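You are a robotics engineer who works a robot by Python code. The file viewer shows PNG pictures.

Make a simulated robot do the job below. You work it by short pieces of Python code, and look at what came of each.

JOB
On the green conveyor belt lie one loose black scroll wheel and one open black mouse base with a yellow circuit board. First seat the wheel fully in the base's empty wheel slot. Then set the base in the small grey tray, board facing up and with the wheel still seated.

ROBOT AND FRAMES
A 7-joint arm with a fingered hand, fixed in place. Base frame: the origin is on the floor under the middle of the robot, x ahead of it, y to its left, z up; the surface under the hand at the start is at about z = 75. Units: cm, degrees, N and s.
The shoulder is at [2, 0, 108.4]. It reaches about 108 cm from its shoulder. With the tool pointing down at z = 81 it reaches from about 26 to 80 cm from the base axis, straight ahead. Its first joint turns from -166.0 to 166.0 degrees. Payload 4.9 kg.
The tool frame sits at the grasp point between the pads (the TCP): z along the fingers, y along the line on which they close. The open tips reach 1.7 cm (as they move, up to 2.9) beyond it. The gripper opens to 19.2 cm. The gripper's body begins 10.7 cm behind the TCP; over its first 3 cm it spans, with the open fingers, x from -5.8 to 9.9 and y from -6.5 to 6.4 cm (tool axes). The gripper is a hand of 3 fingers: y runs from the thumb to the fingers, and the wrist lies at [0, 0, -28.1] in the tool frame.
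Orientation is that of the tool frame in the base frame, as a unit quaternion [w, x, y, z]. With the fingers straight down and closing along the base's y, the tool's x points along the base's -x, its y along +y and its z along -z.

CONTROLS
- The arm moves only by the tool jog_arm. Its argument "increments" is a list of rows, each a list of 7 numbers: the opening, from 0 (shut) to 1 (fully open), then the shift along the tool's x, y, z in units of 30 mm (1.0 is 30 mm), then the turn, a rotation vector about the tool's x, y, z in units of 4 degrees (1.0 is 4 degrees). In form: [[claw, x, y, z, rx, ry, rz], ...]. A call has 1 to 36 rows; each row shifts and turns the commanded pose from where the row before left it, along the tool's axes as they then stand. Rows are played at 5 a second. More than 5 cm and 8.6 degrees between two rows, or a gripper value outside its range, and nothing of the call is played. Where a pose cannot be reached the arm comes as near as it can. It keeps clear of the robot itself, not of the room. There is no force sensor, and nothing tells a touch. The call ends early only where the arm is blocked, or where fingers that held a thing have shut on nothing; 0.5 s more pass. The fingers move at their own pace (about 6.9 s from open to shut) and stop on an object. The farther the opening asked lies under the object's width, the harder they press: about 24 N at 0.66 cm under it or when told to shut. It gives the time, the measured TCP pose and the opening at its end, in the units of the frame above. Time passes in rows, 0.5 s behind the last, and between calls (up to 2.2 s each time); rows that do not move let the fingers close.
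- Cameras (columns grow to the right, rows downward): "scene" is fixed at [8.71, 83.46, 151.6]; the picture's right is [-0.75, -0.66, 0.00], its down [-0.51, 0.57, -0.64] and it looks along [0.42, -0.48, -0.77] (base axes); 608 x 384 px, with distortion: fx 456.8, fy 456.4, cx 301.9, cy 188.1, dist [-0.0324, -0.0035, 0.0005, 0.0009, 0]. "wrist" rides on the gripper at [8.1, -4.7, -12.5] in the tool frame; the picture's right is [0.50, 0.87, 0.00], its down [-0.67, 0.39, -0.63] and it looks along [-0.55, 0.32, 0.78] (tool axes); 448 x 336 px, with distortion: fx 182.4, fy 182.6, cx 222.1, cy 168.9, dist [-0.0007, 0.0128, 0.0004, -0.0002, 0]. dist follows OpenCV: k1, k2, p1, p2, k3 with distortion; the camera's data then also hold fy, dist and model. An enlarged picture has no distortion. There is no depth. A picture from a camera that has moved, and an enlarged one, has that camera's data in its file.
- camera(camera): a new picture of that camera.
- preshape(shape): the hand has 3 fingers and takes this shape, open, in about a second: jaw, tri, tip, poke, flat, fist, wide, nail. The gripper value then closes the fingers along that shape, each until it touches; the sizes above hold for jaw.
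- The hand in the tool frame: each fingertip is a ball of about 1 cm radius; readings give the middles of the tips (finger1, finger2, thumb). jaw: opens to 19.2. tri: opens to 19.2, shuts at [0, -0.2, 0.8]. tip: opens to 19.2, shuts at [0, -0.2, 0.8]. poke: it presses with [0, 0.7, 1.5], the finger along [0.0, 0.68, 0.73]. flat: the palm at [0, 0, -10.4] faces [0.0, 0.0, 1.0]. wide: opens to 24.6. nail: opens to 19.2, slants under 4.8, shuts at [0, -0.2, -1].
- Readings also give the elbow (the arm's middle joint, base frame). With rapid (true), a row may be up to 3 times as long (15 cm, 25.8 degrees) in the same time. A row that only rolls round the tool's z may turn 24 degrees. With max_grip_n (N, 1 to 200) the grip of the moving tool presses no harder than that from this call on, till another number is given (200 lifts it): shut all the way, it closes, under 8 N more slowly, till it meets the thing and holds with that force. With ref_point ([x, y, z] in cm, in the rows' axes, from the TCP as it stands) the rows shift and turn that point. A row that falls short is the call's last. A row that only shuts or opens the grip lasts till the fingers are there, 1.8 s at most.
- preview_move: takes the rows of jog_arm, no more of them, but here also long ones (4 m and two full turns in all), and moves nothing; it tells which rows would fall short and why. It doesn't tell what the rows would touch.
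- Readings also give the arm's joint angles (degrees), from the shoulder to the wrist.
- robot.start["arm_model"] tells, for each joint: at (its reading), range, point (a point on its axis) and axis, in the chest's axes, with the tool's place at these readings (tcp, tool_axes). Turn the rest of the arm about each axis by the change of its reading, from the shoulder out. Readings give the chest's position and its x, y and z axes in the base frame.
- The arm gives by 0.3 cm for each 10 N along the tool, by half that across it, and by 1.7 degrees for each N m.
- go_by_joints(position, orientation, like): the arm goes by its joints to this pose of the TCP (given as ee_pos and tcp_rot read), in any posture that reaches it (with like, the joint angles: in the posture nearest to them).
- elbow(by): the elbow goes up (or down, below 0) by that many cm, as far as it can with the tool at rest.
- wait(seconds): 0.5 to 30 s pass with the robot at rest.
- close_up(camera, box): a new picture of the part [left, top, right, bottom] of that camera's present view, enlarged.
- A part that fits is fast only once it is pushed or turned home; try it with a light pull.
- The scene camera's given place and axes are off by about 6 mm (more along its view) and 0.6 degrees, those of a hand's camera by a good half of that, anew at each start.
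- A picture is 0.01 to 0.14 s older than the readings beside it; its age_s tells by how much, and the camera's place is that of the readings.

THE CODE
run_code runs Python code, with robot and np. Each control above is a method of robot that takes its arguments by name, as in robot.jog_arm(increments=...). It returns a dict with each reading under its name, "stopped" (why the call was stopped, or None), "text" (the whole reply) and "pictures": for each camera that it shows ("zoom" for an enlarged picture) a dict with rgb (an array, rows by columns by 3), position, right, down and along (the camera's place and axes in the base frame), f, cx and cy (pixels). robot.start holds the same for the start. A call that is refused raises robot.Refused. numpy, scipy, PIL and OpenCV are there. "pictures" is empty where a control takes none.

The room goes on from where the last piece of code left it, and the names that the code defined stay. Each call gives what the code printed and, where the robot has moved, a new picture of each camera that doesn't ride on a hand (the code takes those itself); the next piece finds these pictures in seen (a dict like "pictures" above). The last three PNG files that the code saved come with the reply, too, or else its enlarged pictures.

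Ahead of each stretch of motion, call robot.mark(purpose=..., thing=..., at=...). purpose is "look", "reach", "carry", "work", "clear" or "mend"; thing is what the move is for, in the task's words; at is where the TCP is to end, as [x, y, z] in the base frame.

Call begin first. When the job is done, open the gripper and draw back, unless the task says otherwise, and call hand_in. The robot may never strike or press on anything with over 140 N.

Request:
begin()

```text
The code runs in /workdir/runs/start0.
clock: 0.0
ee_pos: [38.63, 38.72, 98.71]
tcp_rot: [-0.001, 0.0, 1.0, 0.001]
finger_gap: 19.17
shape: jaw
fingertips: [[9.13, 5.25, 0.8], [-9.09, 5.31, 0.8], [-0.08, -10.64, 0.85]]
joint angles: [-54.1, 9.1, 13.1, 94.0, 0.0, 63.8, -35.9]
elbow: [9.87, 11.04, 141.29]
chest position: [0.17, -0.06, 108.51]
chest axes: [[1.0, 0.0004, -0.001], [-0.0004, 1.0, 0.001], [0.001, -0.001, 1.0]]
at 0 s; pictures: scene
```

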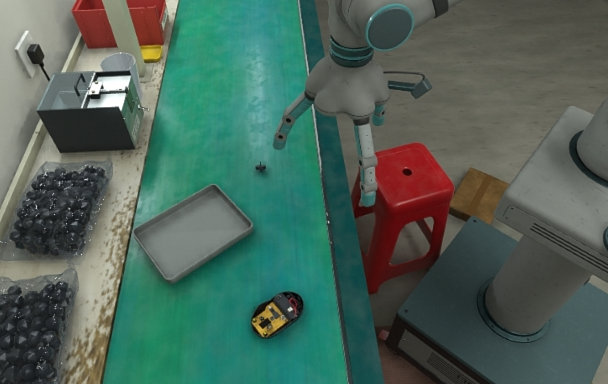

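```python
import pprint
print({k:v for k,v in robot.start.items() if k not in('pictures',)})
p=robot.start['pictures']['scene']
print({k:v for k,v in p.items() if k!='rgb'})
from PIL import Image
def save(p,n,s=1):
    im=Image.fromarray(np.asarray(p['rgb']).astype(np.uint8))
    if s!=1: im=im.resize((int(im.width*s),int(im.height*s)),Image.LANCZOS)
    im.save(n)
zb=robot.close_up(camera='scene',box=[240,280,320,350]);print(zb['text'])
zw=robot.close_up(camera='scene',box=[240,150,282,186])
w0=robot.camera(camera='wrist')
print({k:v for k,v in zb['pictures']['zoom'].items() if k!='rgb'},zb['pictures']['zoom']['rgb'].shape)
save(zb['pictures']['zoom'],'a.png');save(zw['pictures']['zoom'],'b.png');save(w0['pictures']['wrist'],'c.png',2)
```

```text
{'stopped': None, 'text': 'clock: 0.0\nee_pos: [38.63, 38.72, 98.71]\ntcp_rot: [-0.001, 0.0, 1.0, 0.001]\nfinger_gap: 19.17\nshape: jaw\nfingertips: [[9.13, 5.25, 0.8], [-9.09, 5.31, 0.8], [-0.08, -10.64, 0.85]]\njoint angles: [-54.1, 9.1, 13.1, 94.0, 0.0, 63.8, -35.9]\nelbow: [9.87, 11.04, 141.29]\nchest position: [0.17, -0.06, 108.51]\nchest axes: [[1.0, 0.0004, -0.001], [-0.0004, 1.0, 0.001], [0.001, -0.001, 1.0]]', 'clock': 0.0, 'ee_pos': [38.63, 38.72, 98.71], 'tcp_rot': [-0.001, 0.0, 1.0, 0.001], 'finger_gap': 19.17, 'shape': 'jaw', 'fingertips': [[9.13, 5.25, 0.8], [-9.09, 5.31, 0.8], [-0.08, -10.64, 0.85]], 'joint angles': [-54.1, 9.1, 13.1, 94.0, 0.0, 63.8, -35.9], 'elbow': [9.87, 11.04, 141.29], 'chest position': [0.17, -0.06, 108.51], 'chest axes': [[1.0, 0.0004, -0.001], [-0.0004, 1.0, 0.001], [0.001, -0.001, 1.0]], 'arm_model': {'at': [-54.11, 9.07, 13.11, 93.99, 0.0, 63.83, -35.91], 'range': [[-164.0, 164.0], [-84.0, 118.0], [-26.0, 95.0], [2.0, 147.0], [-164.0, 164.0], [-115.0, 115.0], [-172.0, 172.0]], 'point':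 [[1.91, 0.09, -17.6], [1.89, 0.11, -0.25], [3.54, 2.44, 17.61], [9.68, 10.96, 32.86], [17.8, 22.17, 30.46], [38.41, 38.99, 17.84], [38.42, 38.98, 10.84]], 'axis': [[0.001, -0.001, -1.0], [-0.8101, 0.5862, -0.0014], [-0.8101, 0.5862, -0.0014], [-0.8101, 0.5862, -0.0014], [0.5266, 0.7267, -0.4412], [-0.8102, 0.5862, -0.0015], [0.0011, -0.001, -1.0]], 'slides': [False, False, False, False, False, False, False], 'tcp': [38.44, 38.96, -10.28], 'tool_axes': [[-1.0, -0.0004, -0.0011], [-0.0004, 1.0, -0.001], [0.0011, -0.001, -1.0]]}}
{'position': array([  8.71,  83.46, 151.6 ]), 'right': array([-0.7483, -0.6633,  0.    ]), 'down': array([-0.5097,  0.5749, -0.6401]), 'along': array([ 0.4246, -0.479 , -0.7683]), 'f': 456.8, 'cx': 301.9, 'cy': 188.1, 'fy': 456.4, 'dist': array([-0.0324, -0.0035,  0.0005,  0.0009,  0.    ]), 'model': 'radial', 'age_s': 0.039}
5.43 times; it has an f, cx and cy of its own
{'position': array([  8.71,  83.46, 151.6 ]), 'right': array([-0.7483, -0.6633,  0.    ]), 'down': array([-0.5097,  0.5749, -0.6401]), 'along': array([ 0.4246, -0.479 , -0.7683]), 'f': 2480.0, 'cx': 423.7, 'cy': -499.8, 'age_s': 0.039} (384, 608, 3)
at 0 s; pictures: a.png, b.png, c.png
```

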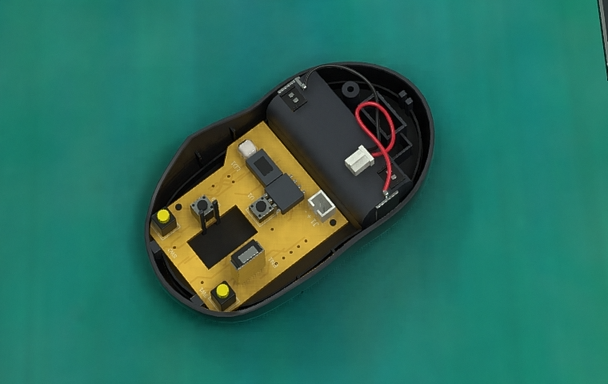

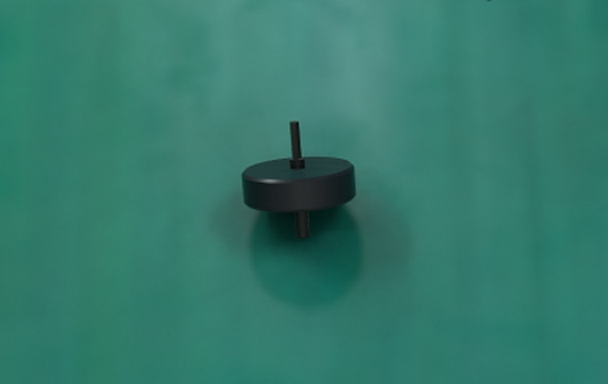

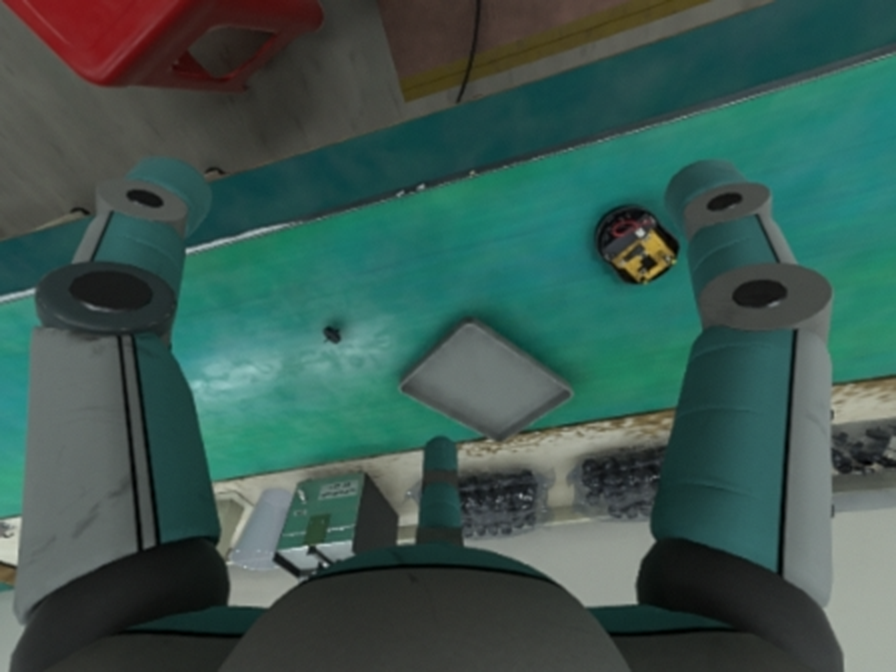

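```python
def cu(cam,box):
    r=robot.close_up(camera=cam,box=box); p=r['pictures']['zoom']; print(r['text'],p['rgb'].shape); return p
zb2=cu('scene',[250,305,290,337])
wb=cu('wrist',[290,98,346,146])
ww=cu('wrist',[150,153,182,181])
W0=w0['pictures']['wrist']
print({k:v for k,v in W0.items() if k!='rgb'})
save(zb2,'a.png',2);save(wb,'b.png',2);save(ww,'c.png',2)
```

```text
11.88 times; it has an f, cx and cy of its own (384, 608, 3)
6.93 times; it has an f, cx and cy of its own (333, 448, 3)
11.92 times; it has an f, cx and cy of its own (333, 448, 3)
{'position': array([ 30.54,  34.04, 111.09]), 'right': array([-0.5014,  0.8652, -0.0009]), 'down': array([0.6705, 0.3892, 0.6315]), 'along': array([ 0.5468,  0.316 , -0.7753]), 'f': 182.4, 'cx': 222.1, 'cy': 168.9, 'fy': 182.6, 'dist': array([-0.0007,  0.0128,  0.0004, -0.0002,  0.    ]), 'model': 'radial', 'age_s': 0.023}
at 0 s; pictures: a.png, b.png, c.png
```

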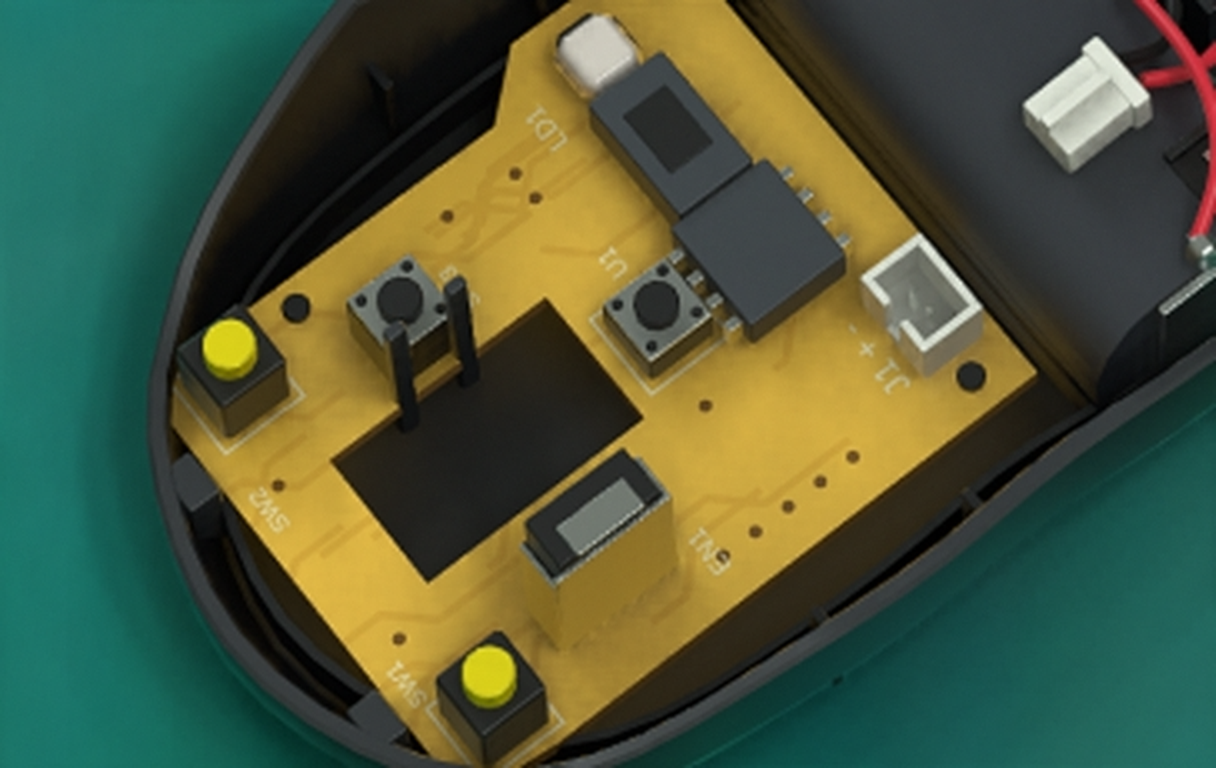

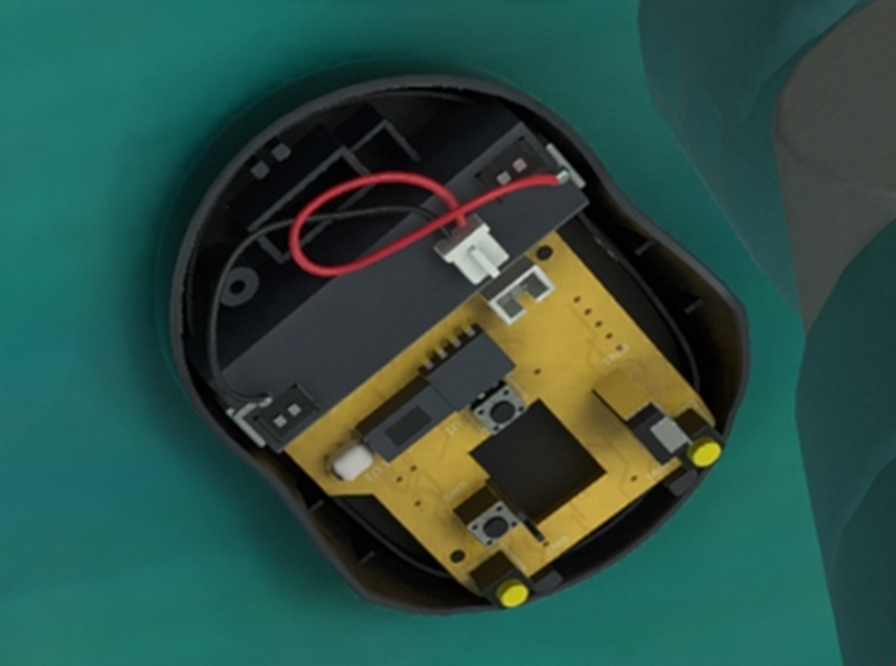

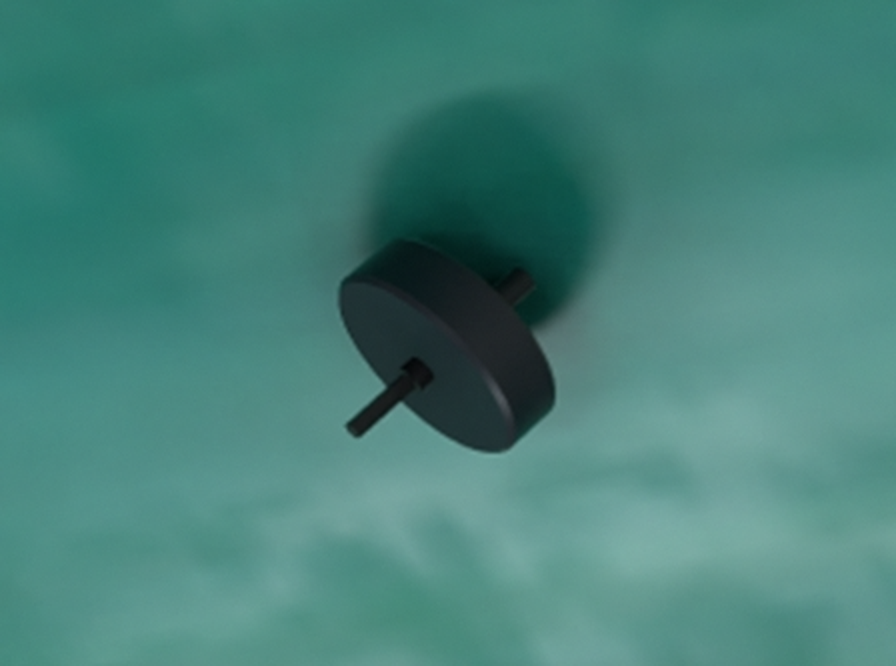

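```python
import cv2
from scipy.spatial.transform import Rotation as Rot
np.set_printoptions(precision=3,suppress=True,linewidth=150)
def camR(p): return np.array([p['right'],p['down'],p['along']],float).T
def ray(p,uv,s=1):
    u=(uv[0]+0.5)/s-0.5; v=(uv[1]+0.5)/s-0.5
    fy=p.get('fy',p['f'])
    if 'dist' in p and p['dist'] is not None:
        K=np.array([[p['f'],0,p['cx']],[0,fy,p['cy']],[0,0,1]])
        x,y=cv2.undistortPoints(np.array([[[u,v]]],float),K,np.array(p['dist'],float))[0,0]
    else: x,y=(u-p['cx'])/p['f'],(v-p['cy'])/fy
    d=camR(p)@np.array([x,y,1.]); return np.array(p['position'],float),d/np.linalg.norm(d)
def proj(p,X,s=1):
    X=np.atleast_2d(X); c=(X-np.array(p['position']))@camR(p)
    fy=p.get('fy',p['f'])
    if 'dist' in p and p['dist'] is not None:
        K=np.array([[p['f'],0,p['cx']],[0,fy,p['cy']],[0,0,1]])
        uv=cv2.projectPoints(c.reshape(-1,1,3),np.zeros(3),np.zeros(3),K,np.array(p['dist'],float))[0][:,0]
    else: uv=np.c_[c[:,0]/c[:,2]*p['f']+p['cx'],c[:,1]/c[:,2]*fy+p['cy']]
    return (uv+0.5)*s-0.5
def tri(*rays):
    A=np.zeros((3,3));b=np.zeros(3)
    for o,d in rays:
        M=np.eye(3)-np.outer(d,d);A+=M;b+=M@o
    X=np.linalg.solve(A,b)
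    return X,[round(float(np.linalg.norm(np.cross(X-o,d))),3) for o,d in rays]
def onz(r,z): o,d=r; return o+d*(z-o[2])/d[2]
ZW=zw['pictures']['zoom'];ZB=zb['pictures']['zoom'];S0=robot.start['pictures']['scene']
print('thin tip',tri(ray(ZW,(294.5,122)),ray(ww,(353,431),2)))
print('thick tip',tri(ray(ZW,(303.5,236)),ray(ww,(527,277),2)))
print('collar',tri(ray(ZW,(297.5,165)),ray(ww,(420,371),2)))
for n,a,b in [('sw2',(229,343),(512,594)),('sw1',(489,671),(706,452)),('slot rearR',(546,297),(471,453)),('slot rearL',(642,417),(540,399)),('slot frontL',(429,582),(607,471)),('slot frontR',(331,461),(537,526)),('btn mid',(400,296),(496,527)),('btn dpi',(656,300),(503,412)),('hole',(296,308),(457,555)),('hole2',(971,376),(544,253)),('enc top',(598,516),(669,434))]:
    print(n,tri(ray(zb2,a,2),ray(wb,b,2)))
```

```text
thin tip (array([64.014, 35.801, 74.897]), [0.368, 0.368])
thick tip (array([62.919, 36.83 , 72.796]), [0.32, 0.32])
collar (array([63.616, 36.186, 74.086]), [0.342, 0.342])
sw2 (array([37.32 , 63.976, 75.372]), [0.093, 0.093])
sw1 (array([34.082, 64.501, 75.447]), [0.065, 0.065])
slot rearR (array([36.042, 61.97 , 74.658]), [0.064, 0.064])
slot rearL (array([34.856, 62.168, 74.654]), [0.064, 0.064])
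slot frontL (array([35.166, 64.11 , 74.632]), [0.077, 0.077])
slot frontR (array([36.383, 63.933, 74.632]), [0.098, 0.098])
btn mid (array([36.642, 62.857, 75.287]), [0.072, 0.072])
btn dpi (array([35.261, 61.552, 75.046]), [0.049, 0.049])
hole (array([37.419, 63.256, 74.61 ]), [0.087, 0.087])
hole2 (array([33.218, 60.313, 74.646]), [0.033, 0.033])
enc top (array([34.112, 63.29 , 76.   ]), [0.059, 0.059])
at 0 s; pictures: none, as the robot has not moved
```

```python
def crop(p,box,s,n,gamma=1.0,grid=None,pts=None):
    # crop in picture pixels; ticks label original pixel coordinates
    im=np.asarray(p['rgb']).astype(np.float32)/255
    im=(np.clip(im,0,1)**gamma*255).astype(np.uint8)
    l,t,r,b=box
    c=cv2.resize(im[t:b,l:r],None,fx=s,fy=s,interpolation=cv2.INTER_CUBIC).copy()
    if grid:
        for x in range((l//grid+1)*grid,r,grid):
            X=int((x-l+0.5)*s); cv2.line(c,(X,0),(X,8),(255,255,255),1); cv2.putText(c,str(x),(X-12,20),0,0.4,(255,255,255),1)
        for y in range((t//grid+1)*grid,b,grid):
            Y=int((y-t+0.5)*s); cv2.line(c,(0,Y),(8,Y),(255,255,255),1); cv2.putText(c,str(y),(10,Y+4),0,0.4,(255,255,255),1)
    if pts is not None:
        for q,col in pts:
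            for u,v in np.atleast_2d(q):
                cv2.circle(c,(int(round((u-l+0.5)*s-0.5)),int(round((v-t+0.5)*s-0.5))),1,col,-1)
    Image.fromarray(c).save(n)
sb=cu('scene',[248,287,306,341])
crop(sb,[100,0,520,384],3,'a.png',0.55,20)
crop(wb,[60,20,400,320],4,'b.png',0.55,20)
hs=cu('scene',[262,40,440,215]); save(hs,'c.png',2)
```

```text
7.05 times; it has an f, cx and cy of its own (384, 608, 3)
2.18 times; it has an f, cx and cy of its own (384, 608, 3)
at 0 s; pictures: a.png, b.png, c.png
```

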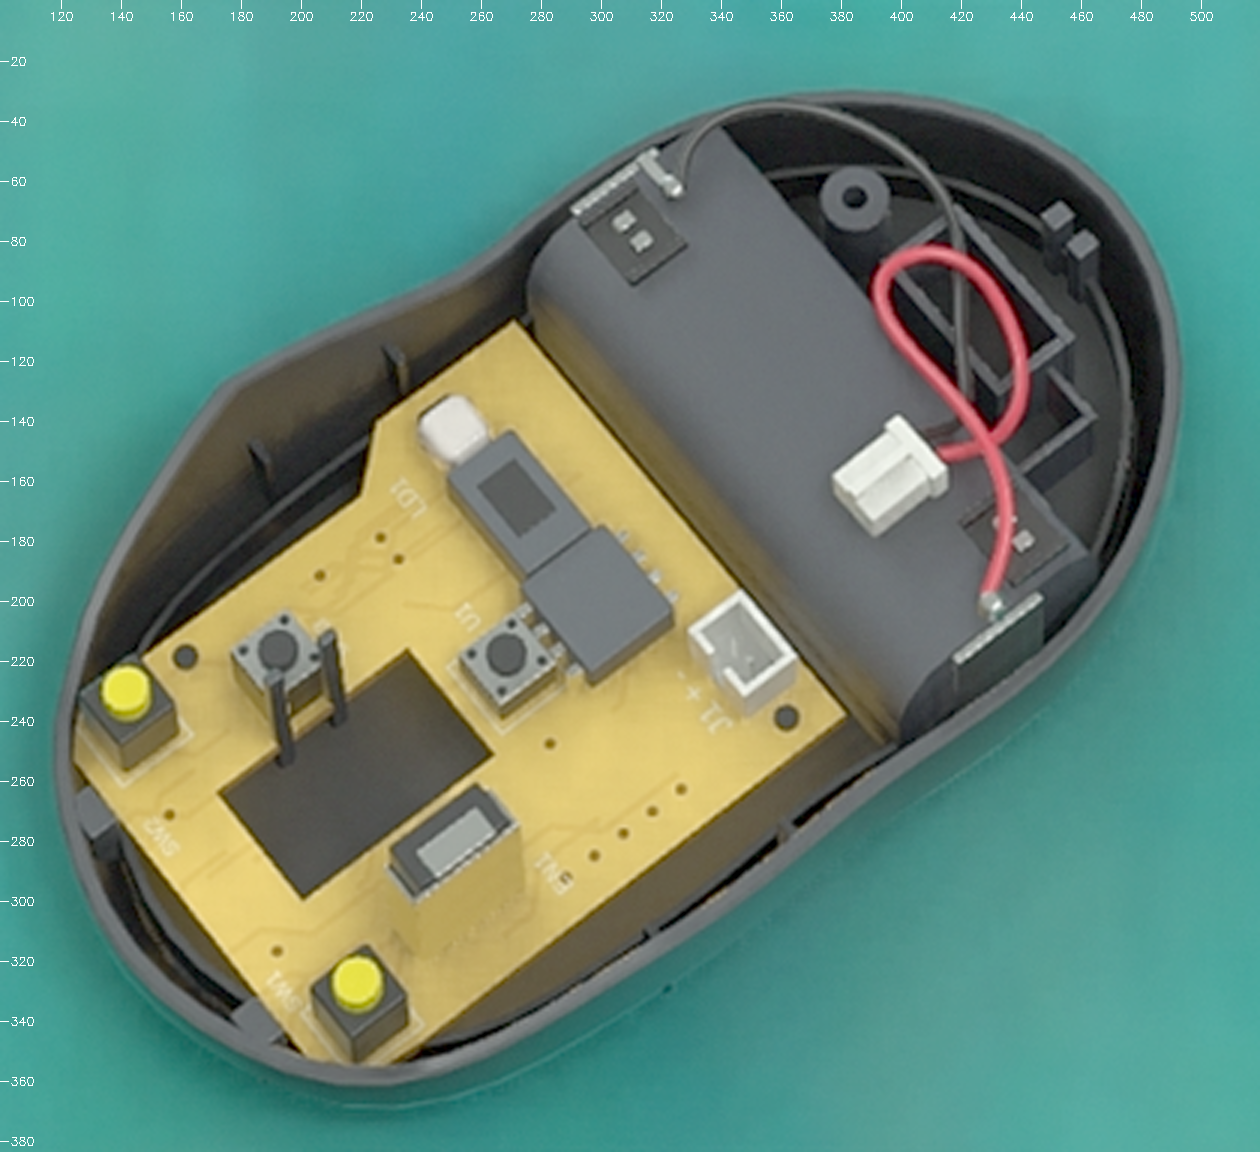

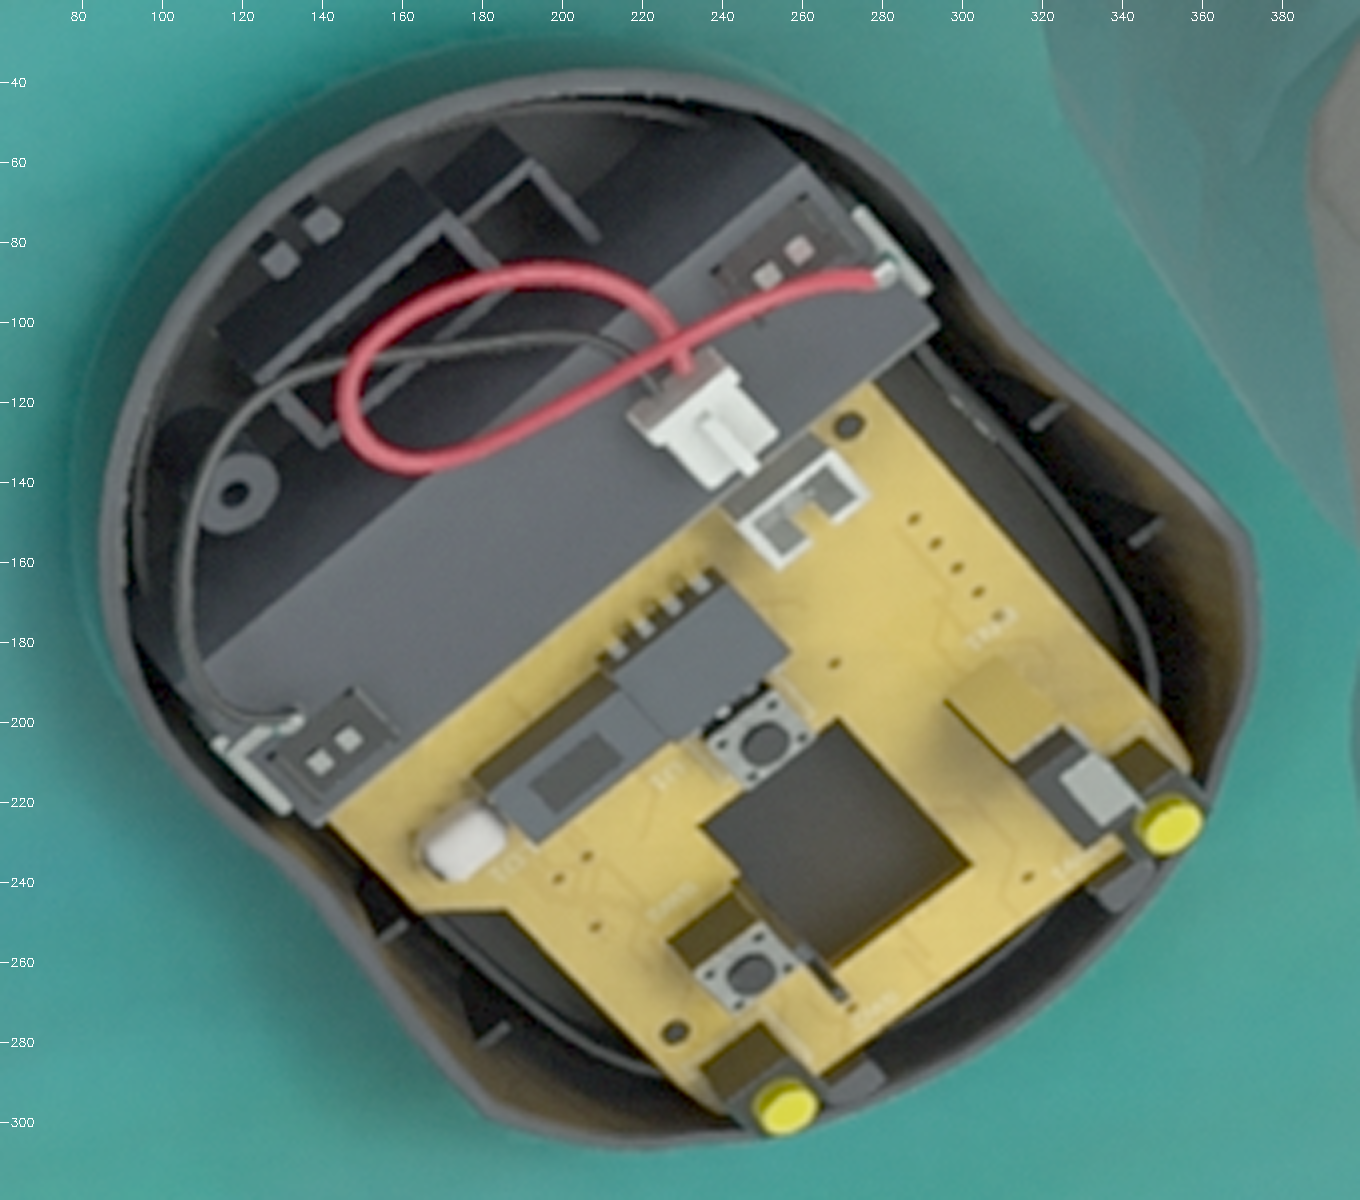

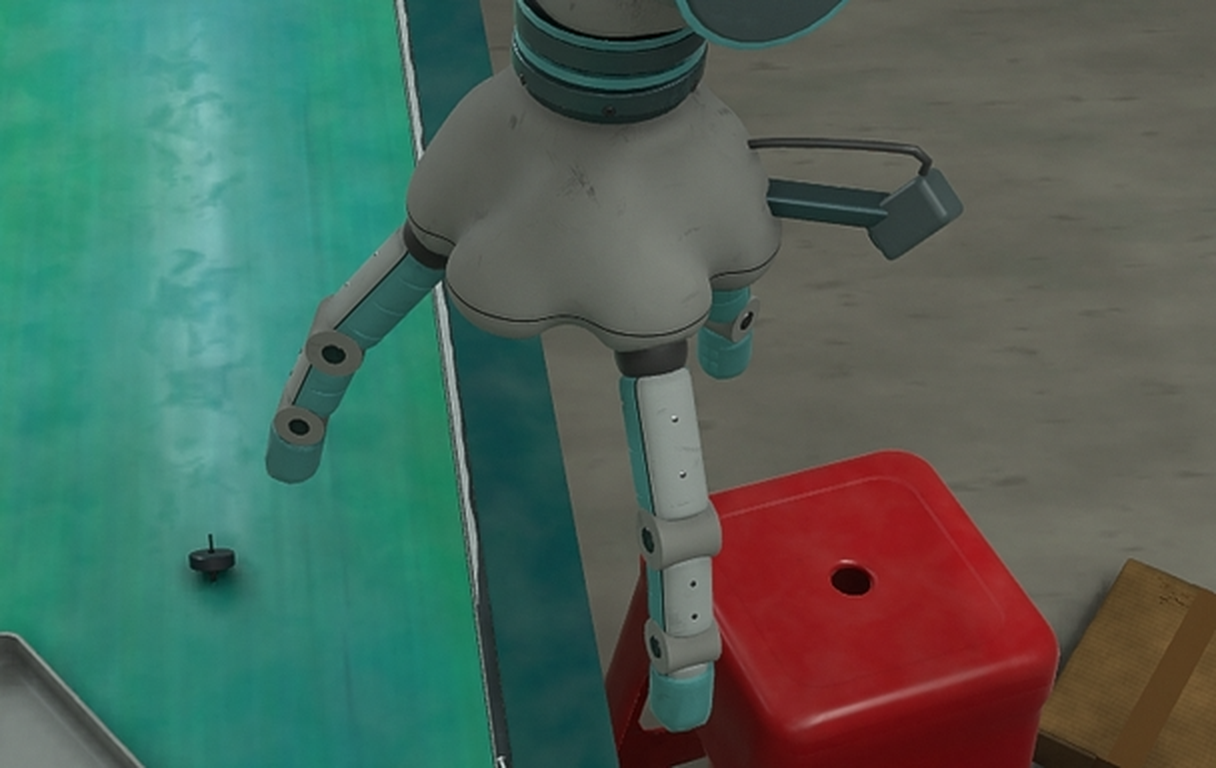

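```python
def A(u,v): return ((u+0.5)/3-0.5+100,(v+0.5)/3-0.5)
def B(u,v): return ((u+0.5)/4-0.5+60,(v+0.5)/4-0.5+20)
F={'slotRR':((408,648),(698,827)),'slotRL':((494,755),(838,717)),'slotFL':((303,899),(973,863)),'slotFR':((217,792),(835,972)),
'sw2':((125,686),(787,1110)),'sw1':((357,977),(1171,827)),'btnmid':((278,649),(752,975)),'dpi':((506,653),(765,743)),
'hole':((186,657),(675,1032)),'hole2':((786,717),(848,426)),'via1':((550,743),(835,663)),'via2':((277,951),(1027,877)),'via3':((320,575),(595,927)),
'via4':((380,538),(558,878)),'via5':((398,559),(587,856)),'via6':((681,789),(913,518)),'via7':((623,833),(957,568)),'enc':((456,843),(1098,790)),
'peakR':((228,384),(490,1108)),'boss':((854,197),(236,492)),'post1':((1057,213),(279,260)),'post2':((1082,242),(322,222)),
'chipRL':((672,607),(720,585)),'chipFL':((588,668),(791,651)),'sens':((517,497),(576,771)),'forkR':((328,636),(822,968)),'forkF':((276,676),(840,994)),
'b1':((624,221),(319,762)),'b2':((641,241),(349,739)),'b3':((1023,539),(799,249)),'ribR1':((258,448),(495,1032)),'ribR2':((393,353),(392,930))}
P={}
for k,(a,b) in F.items():
    P[k],e=tri(ray(sb,A(*a)),ray(wb,B(*b)))
c=np.mean([P[k] for k in['slotRR','slotRL','slotFL','slotFR']],0)
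f=P['slotFL']+P['slotFR']-P['slotRL']-P['slotRR'];f[2]=0;f/=np.linalg.norm(f); l=np.cross([0,0,1],f)
print(c,f,l)
for k in P: print(k,np.array([(P[k]-c)@f,(P[k]-c)@l,P[k][2]-c[2]]))
t1=cu('scene',[262,120,300,155]);t2=cu('scene',[352,178,388,212]);t3=cu('wrist',[195,210,245,260])
im=np.vstack([np.hstack([t1['rgb'],t2['rgb']])]);Image.fromarray(im).save('a.png')
t4=cu('wrist',[40,70,120,135]);t5=cu('wrist',[322,70,402,135])
Image.fromarray(np.hstack([t3['rgb'],t4['rgb'],t5['rgb']])).save('b.png')
```

```text
[35.621 63.039 74.632] [0.162 0.987 0.   ] [-0.987  0.162  0.   ]
slotRR [-0.988 -0.609 -0.008]
slotRL [-0.988  0.609 -0.007]
slotFL [0.978 0.607 0.003]
slotFR [ 0.998 -0.607  0.011]
sw2 [ 1.2   -1.525  0.778]
sw1 [1.183 1.737 0.838]
btnmid [-0.002 -1.037  0.637]
dpi [-1.518  0.115  0.375]
hole [ 0.507 -1.74  -0.007]
hole2 [-3.083  1.924  0.012]
via1 [-1.415  0.832 -0.004]
via2 [1.409 0.824 0.015]
via3 [-0.805 -1.625 -0.05 ]
via4 [-1.4   -1.574 -0.072]
via5 [-1.404 -1.317 -0.057]
via6 [-2.024  1.849 -0.011]
via7 [-1.414  1.849  0.011]
enc [0.001 1.53  1.373]
peakR [-0.952 -3.01   1.135]
boss [-6.355 -1.311  0.283]
post1 [-7.624 -0.067  0.289]
post2 [-7.622  0.29   0.294]
chipRL [-2.868  0.621  0.25 ]
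chipFL [-1.992  0.647  0.305]
sens [-2.424 -0.951  0.351]
forkR [-0.235 -0.606  1.347]
forkF [ 0.256 -0.661  1.148]
b1 [-4.482 -2.133  0.984]
b2 [-4.479 -1.879  1.002]
b3 [-5.312  2.353  1.082]
ribR1 [-0.966 -2.661  0.44 ]
ribR2 [-2.373 -2.656  0.399]
10.94 times; it has an f, cx and cy of its own (384, 608, 3)
11.29 times; it has an f, cx and cy of its own (384, 608, 3)
6.68 times; it has an f, cx and cy of its own (333, 448, 3)
5.13 times; it has an f, cx and cy of its own (333, 448, 3)
5.13 times; it has an f, cx and cy of its own (333, 448, 3)
at 0 s; pictures: a.png, b.png
```

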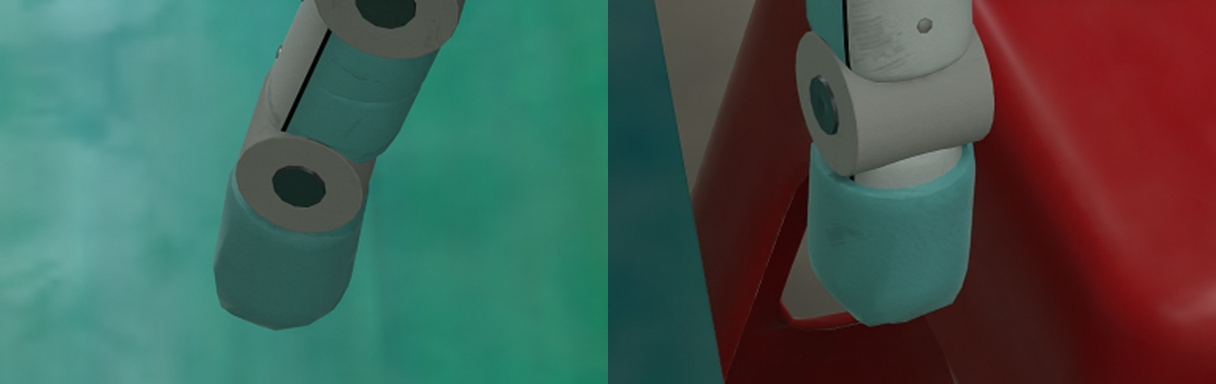

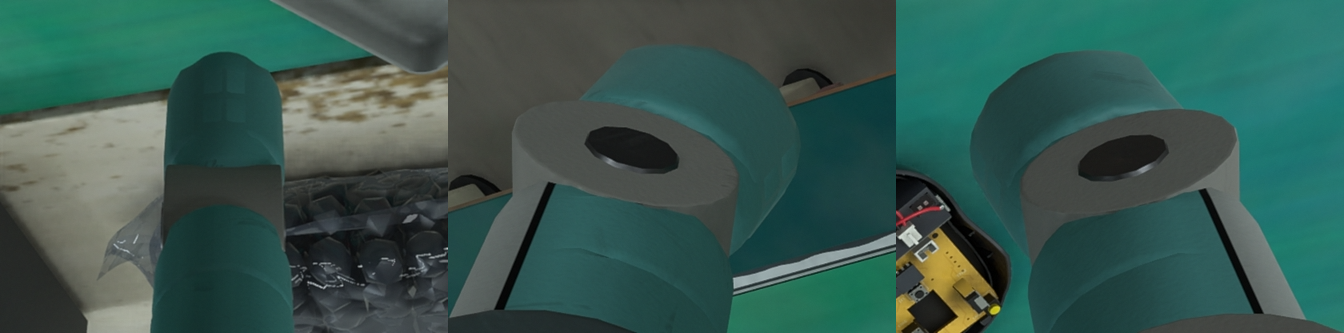

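```python
from scipy.optimize import least_squares
def greenness(p):
    im=cv2.GaussianBlur(np.asarray(p['rgb']).astype(np.float32),(0,0),0.8)
    return (im[...,1]-im[...,0])/(im[...,1]+im[...,0]+8)
g1=greenness(ZW);g2=greenness(ww)
def show(g,box,s): 
    l,t,r,b=box; return cv2.resize(np.clip(g[t:b,l:r]*300+40,0,255).astype(np.uint8),None,fx=s,fy=s,interpolation=cv2.INTER_CUBIC)
Image.fromarray(np.hstack([show(g1,[225,105,375,255],4),show(g2,[150,100,300,250],4)])).save('c.png')
crop(ZW,[225,105,375,255],7,'a.png',0.6,10);crop(ww,[150,100,300,250],7,'b.png',0.6,10)
```

```text
at 0 s; pictures: c.png, a.png, b.png
```

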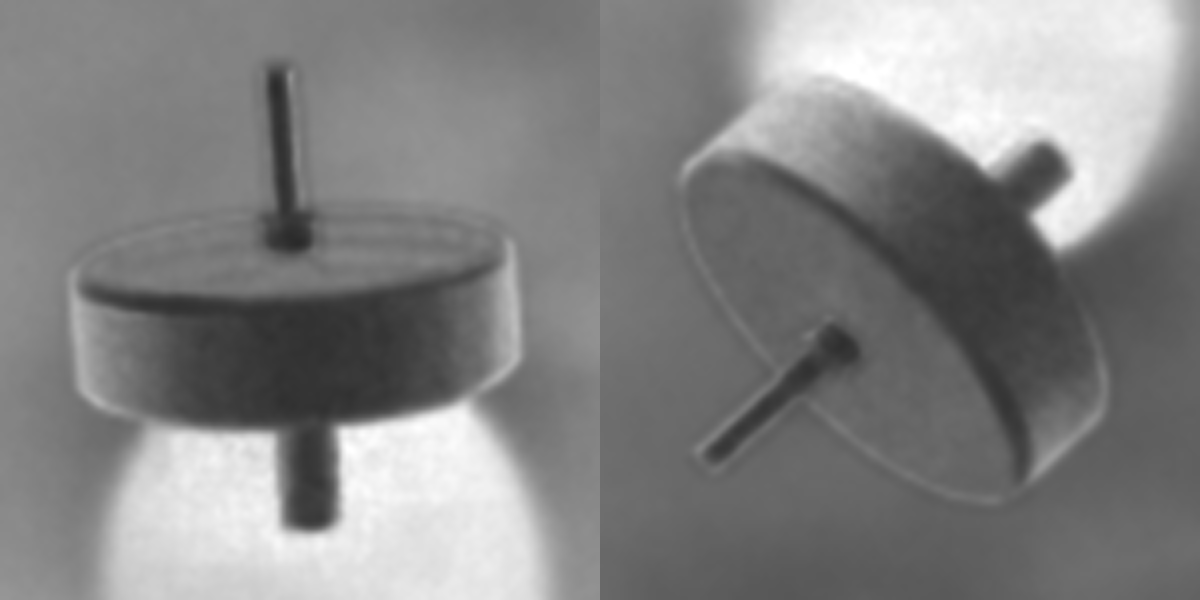

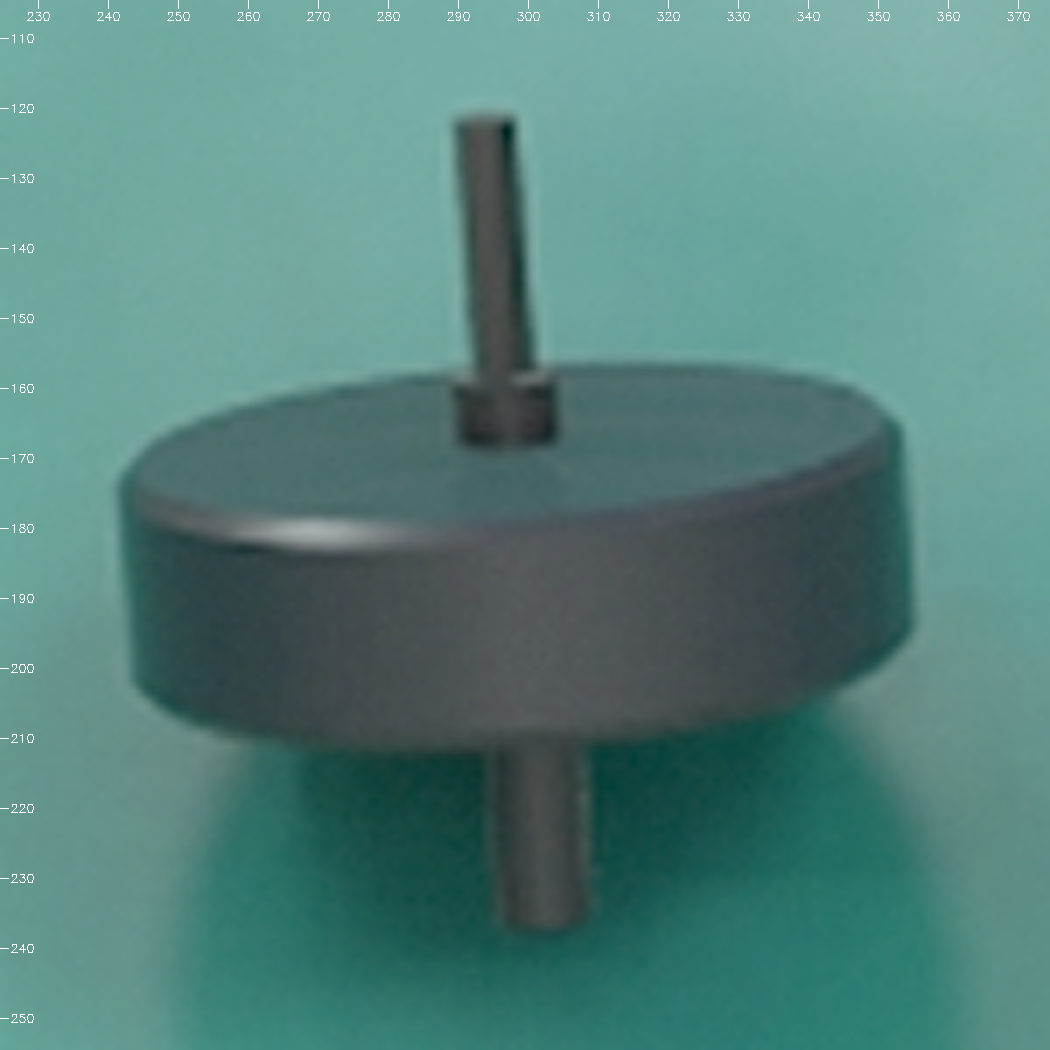

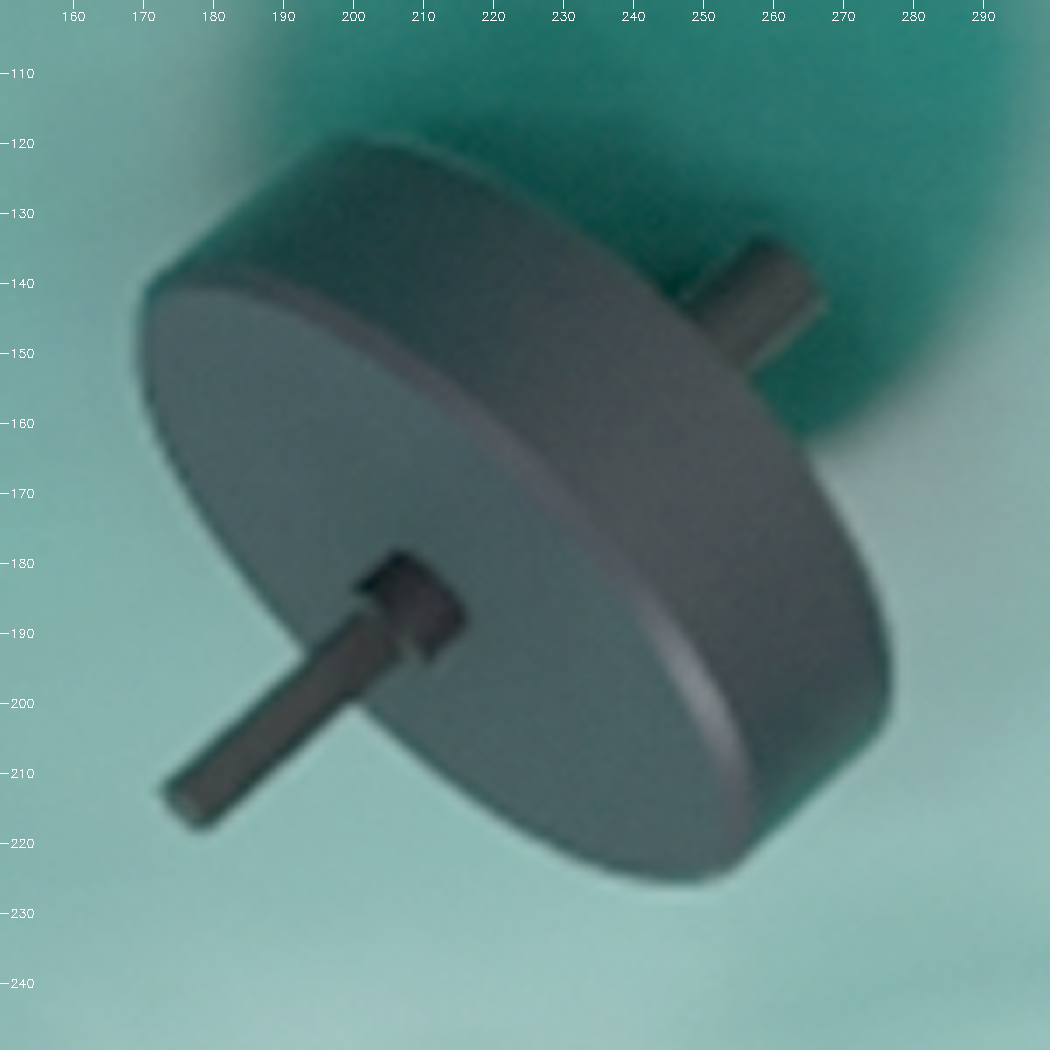

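```python
from scipy.spatial import ConvexHull
TH=np.linspace(0,2*np.pi,120,endpoint=False)
def axis_of(az,el): az,el=np.radians([az,el]); return np.array([np.cos(az)*np.cos(el),np.sin(az)*np.cos(el),np.sin(el)])
def rings(c,a,lst):
    u=np.cross(a,[0.01,0.02,1.]);u/=np.linalg.norm(u);v=np.cross(a,u)
    return np.vstack([c+s*a+r*(np.outer(np.cos(TH),u)+np.outer(np.sin(TH),v)) for s,r in lst])
def parts(d):
    R,w,L1,r1,L2,r3=d;b=0.05
    return {'tyre':[(-w/2,R-b),(-w/2+b,R),(w/2-b,R),(w/2,R-b)],'thick':[(-L1,r1),(0,r1)],'thin':[(0,r3),(L2,r3)],'face':[(w/2,R-b)],'back':[(-w/2,R-b)]}
def sd(uv,pts):
    eq=ConvexHull(uv).equations; return (np.array(pts)@eq[:,:2].T+eq[:,2]).max(1)
def un(box,s,pts): return [((u+0.5)/s-0.5+box[0],(v+0.5)/s-0.5+box[1]) for u,v in pts]
o1={'tyre':[(118,490),(125,590),(132,680),(175,722),(260,744),(400,753),(640,738),(780,708),(870,668),(914,622),(910,530),(903,430),(860,388),(780,369),(660,363),(400,379),(280,400),(180,432)],
'thick':[(493,790),(498,900),(545,932),(591,900),(585,780)],'thin':[(457,140),(474,350),(484,115),(516,140),(534,350)]}
o2={'tyre':[(137,340),(150,285),(240,208),(330,145),(380,138),(480,175),(600,248),(680,312),(790,428),(850,530),(885,620),(892,690),(880,735),(810,803),(735,870),(680,884),(580,858),(480,803),(400,743),(270,617),(200,520),(155,430)],
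'thick':[(700,287),(745,246),(803,258),(812,316),(765,357)],'thin':[(180,773),(290,671),(178,815),(220,818),(335,715)]}
O1={k:un([225,105],7,v) for k,v in o1.items()};O2={k:un([150,100],7,v) for k,v in o2.items()}
def wres(p,O,c,a,d):
    pr=parts(d); return np.concatenate([sd(proj(p,rings(c,a,pr[k])),O[k]) for k in O])
n=np.cross(ray(ZW,(298,183))[1],ray(ww,(223,172))[1]);n/=np.linalg.norm(n)
def fun(x):
    a=axis_of(*x[3:5]); return np.r_[wres(ZW,O1,x[:3]+n*x[5],a,x[6:]),wres(ww,O2,x[:3]-n*x[5],a,x[6:])]
r=least_squares(fun,[63.45,36.33,73.8,-43,54,0,1.2,0.68,1.2,0.14,1.4,0.09],x_scale=[1,1,1,30,30,1,1,1,1,1,1,1]);print(r.x,np.std(r.fun))
wheel0=r.x
print(np.linalg.norm(r.x[:3]-ZW['position']),np.linalg.norm(r.x[:3]-ww['position']))
st=cu('scene',[128,178,260,288]);wt=cu('wrist',[195,152,292,226])
save(st,'a.png',2);save(wt,'b.png',3)
```

```text
[ 63.455  36.351  73.727 -43.373  54.629  -0.341   1.239   0.735   1.188   0.147   1.397   0.093] 0.8141138777555836
106.21012301182604 49.84755271966752
3.47 times; it has an f, cx and cy of its own (384, 608, 3)
4.50 times; it has an f, cx and cy of its own (333, 448, 3)
at 0 s; pictures: a.png, b.png
```

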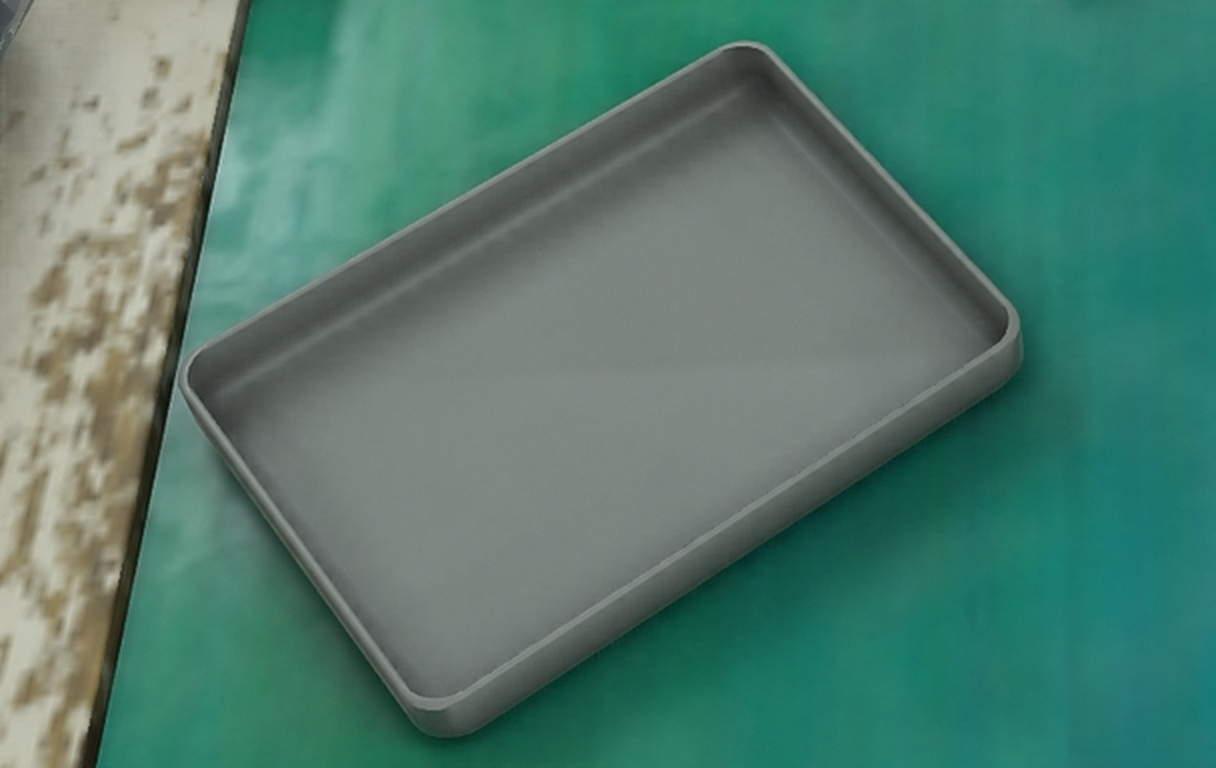

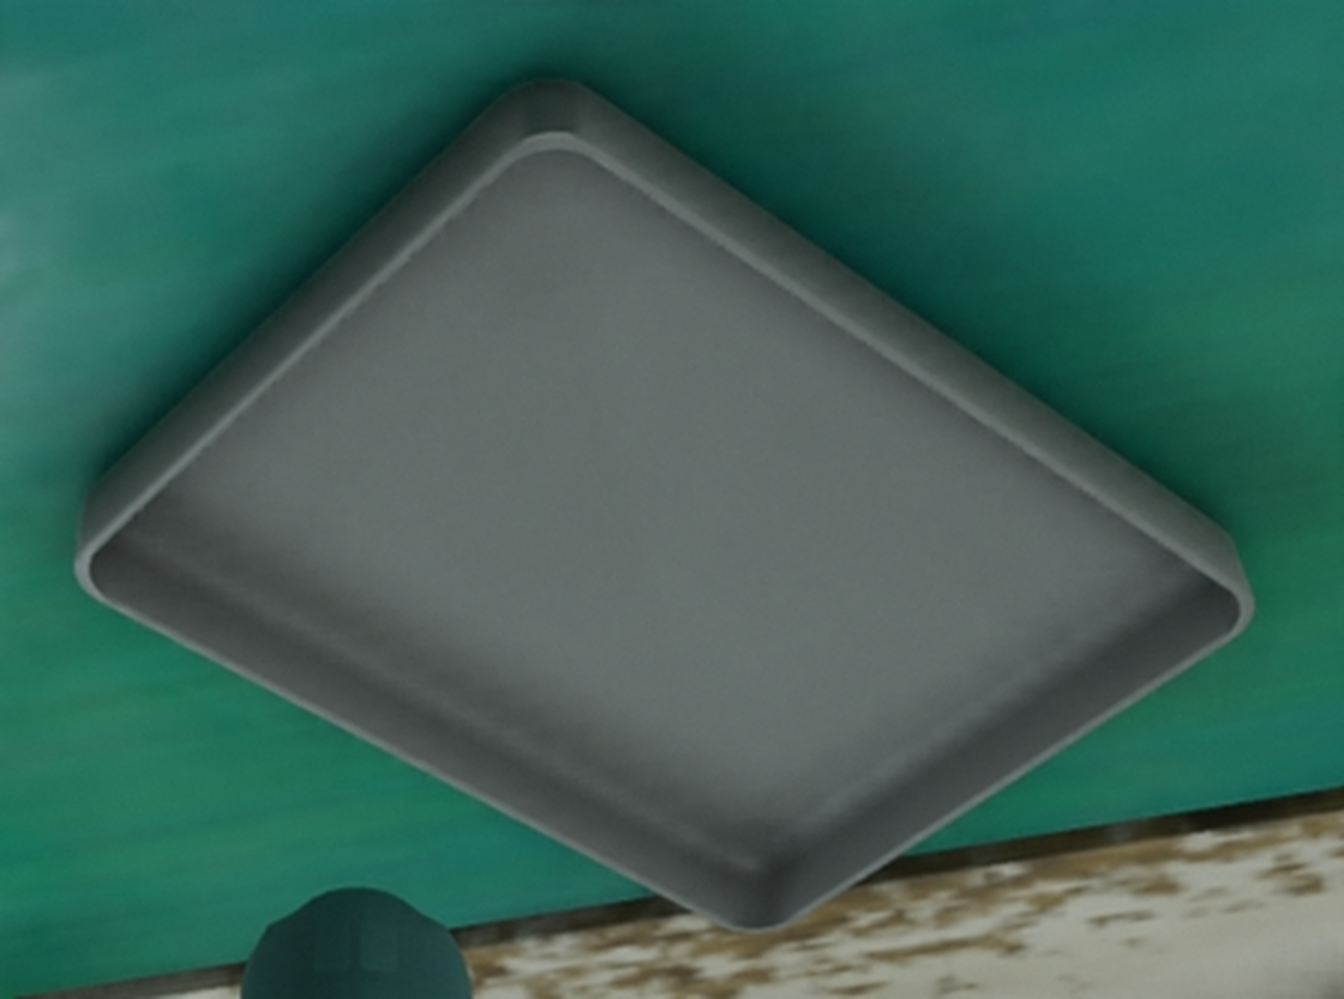

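```python
from scipy.spatial.transform import Slerp
def q2R(q): return Rot.from_quat([q[1],q[2],q[3],q[0]]).as_matrix()
def Rz(a): return Rot.from_euler('z',a,degrees=True).as_matrix()
def Rax(ax,a): ax=np.array(ax,float); return Rot.from_rotvec(ax/np.linalg.norm(ax)*np.radians(a)).as_matrix()
RD=np.diag([-1.,1,-1])
cmd={'p':np.array(robot.start['ee_pos'],float),'R':q2R(robot.start['tcp_rot']),'g':1.0}
last=robot.start
def rows_for(poses):
    p,R=cmd['p'],cmd['R'];rows=[]
    for p2,R2,g in poses:
        rows.append([float(g),*map(float,R.T@(p2-p)/3),*map(float,np.degrees(Rot.from_matrix(R.T@R2).as_rotvec())/4)]);p,R=p2,R2
    return rows
def play(poses,**kw):
    global last
    r=robot.jog_arm(increments=rows_for(poses),**kw); last=r
    cmd['p'],cmd['R'],cmd['g']=poses[-1]
    print(r['text']);print('stopped',r['stopped'],'err',np.array(r['ee_pos'])-cmd['p'],np.degrees(Rot.from_matrix(q2R(r['tcp_rot'])@cmd['R'].T).as_rotvec()))
    return r
def line(p2,R2=None,g=None,n=10,ease=True,start=None,ref=None):
    p,R=(cmd['p'],cmd['R']) if start is None else start[:2]
    R2=R if R2 is None else R2; g=cmd['g'] if g is None else g; p2=np.array(p2,float)
    ref=np.zeros(3) if ref is None else np.array(ref)
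    rv=Rot.from_matrix(R2@R.T).as_rotvec();out=[]
    for i in range(1,n+1):
        t=i/n; s=(0.5*t+0.5*(3*t*t-2*t**3)) if ease else t
        Ri=Rot.from_rotvec(rv*s).as_matrix()@R
        out.append(((p+R@ref)*(1-s)+(p2+R2@ref)*s-Ri@ref,Ri,g))
    return out
for k,(a,b) in {'A':((748,45),(84,568)),'B':((1014,325),(552,140)),'C':((432,704),(1247,607)),'D':((184,374),(755,929))}.items():
    print(k,tri(ray(st,a,2),ray(wt,b,3)))
Rpick=Rz(-13.4)@RD
# reachability of the whole plan
lw=np.array([-0.987,0.162,0]);fw=np.array([0.162,0.987,0])
Rplace=Rax(np.cross([0,0,1],lw),54)@Rz(-13.4-146)@RD
print(Rplace)
pl=line([62,37.5,77.2],Rpick,0.2,3)+line([50,50,88],Rz(-80)@RD,0.2,3,start=(np.array([62,37.5,77.2]),Rpick))+line([35.5,63,78.5],Rplace,0.2,4,start=(np.array([50,50,88.]),Rz(-80)@RD))
print(robot.preview_move(increments=rows_for(pl))['text'])
robot.mark(purpose='reach',thing='scroll wheel',at=[61.5,37.5,77.2])
r1=play(line([53,38,92],Rz(-8)@RD,0.22,14))
W1=robot.camera(camera='wrist')['pictures']['wrist'];save(W1,'a.png',2)
```

```text
A (array([66.454, 47.762, 75.327]), [0.339, 0.339])
B (array([52.036, 50.041, 75.651]), [0.158, 0.158])
C (array([54.784, 69.11 , 75.927]), [0.257, 0.257])
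D (array([69.239, 67.033, 75.599]), [0.499, 0.499])
[[ 0.584  0.149  0.798]
 [ 0.41  -0.903 -0.131]
 [ 0.701  0.404 -0.588]]
would fall short: row 10 (row 10: joint 4, 7 at its end (1 is at the shoulder); short by 1.2 cm and 5.0 degrees; another posture of the arm reaches the last pose)
fingertips at the last pose, as now bent (base frame): [[42.2, 62.0, 86.3], [31.6, 54.5, 73.5], [34.5, 72.5, 73.5]]
clock: 3.9
ee_pos: [52.82, 38.13, 91.87]
tcp_rot: [0.0, 0.07, 0.998, 0.0]
finger_gap: 4.19
shape: jaw
fingertips: [[2.53, 1.5, 0.89], [-2.58, 1.51, 0.75], [0.04, -3.14, 0.89]]
joint angles: [-43.1, 29.2, 12.2, 75.2, 0.0, 63.3, -38.8]
elbow: [19.48, 16.38, 135.03]
joints allow a turn about the tool's z of: [210.0, -130.0]
chest position: [0.17, -0.06, 108.51]
chest axes: [[1.0, 0.0004, -0.0011], [-0.0004, 1.0, 0.001], [0.0011, -0.001, 1.0]]
stopped None err [-0.18  0.13 -0.13] [-0.     0.    -0.024]
at 4 s; pictures: scene, a.png
```

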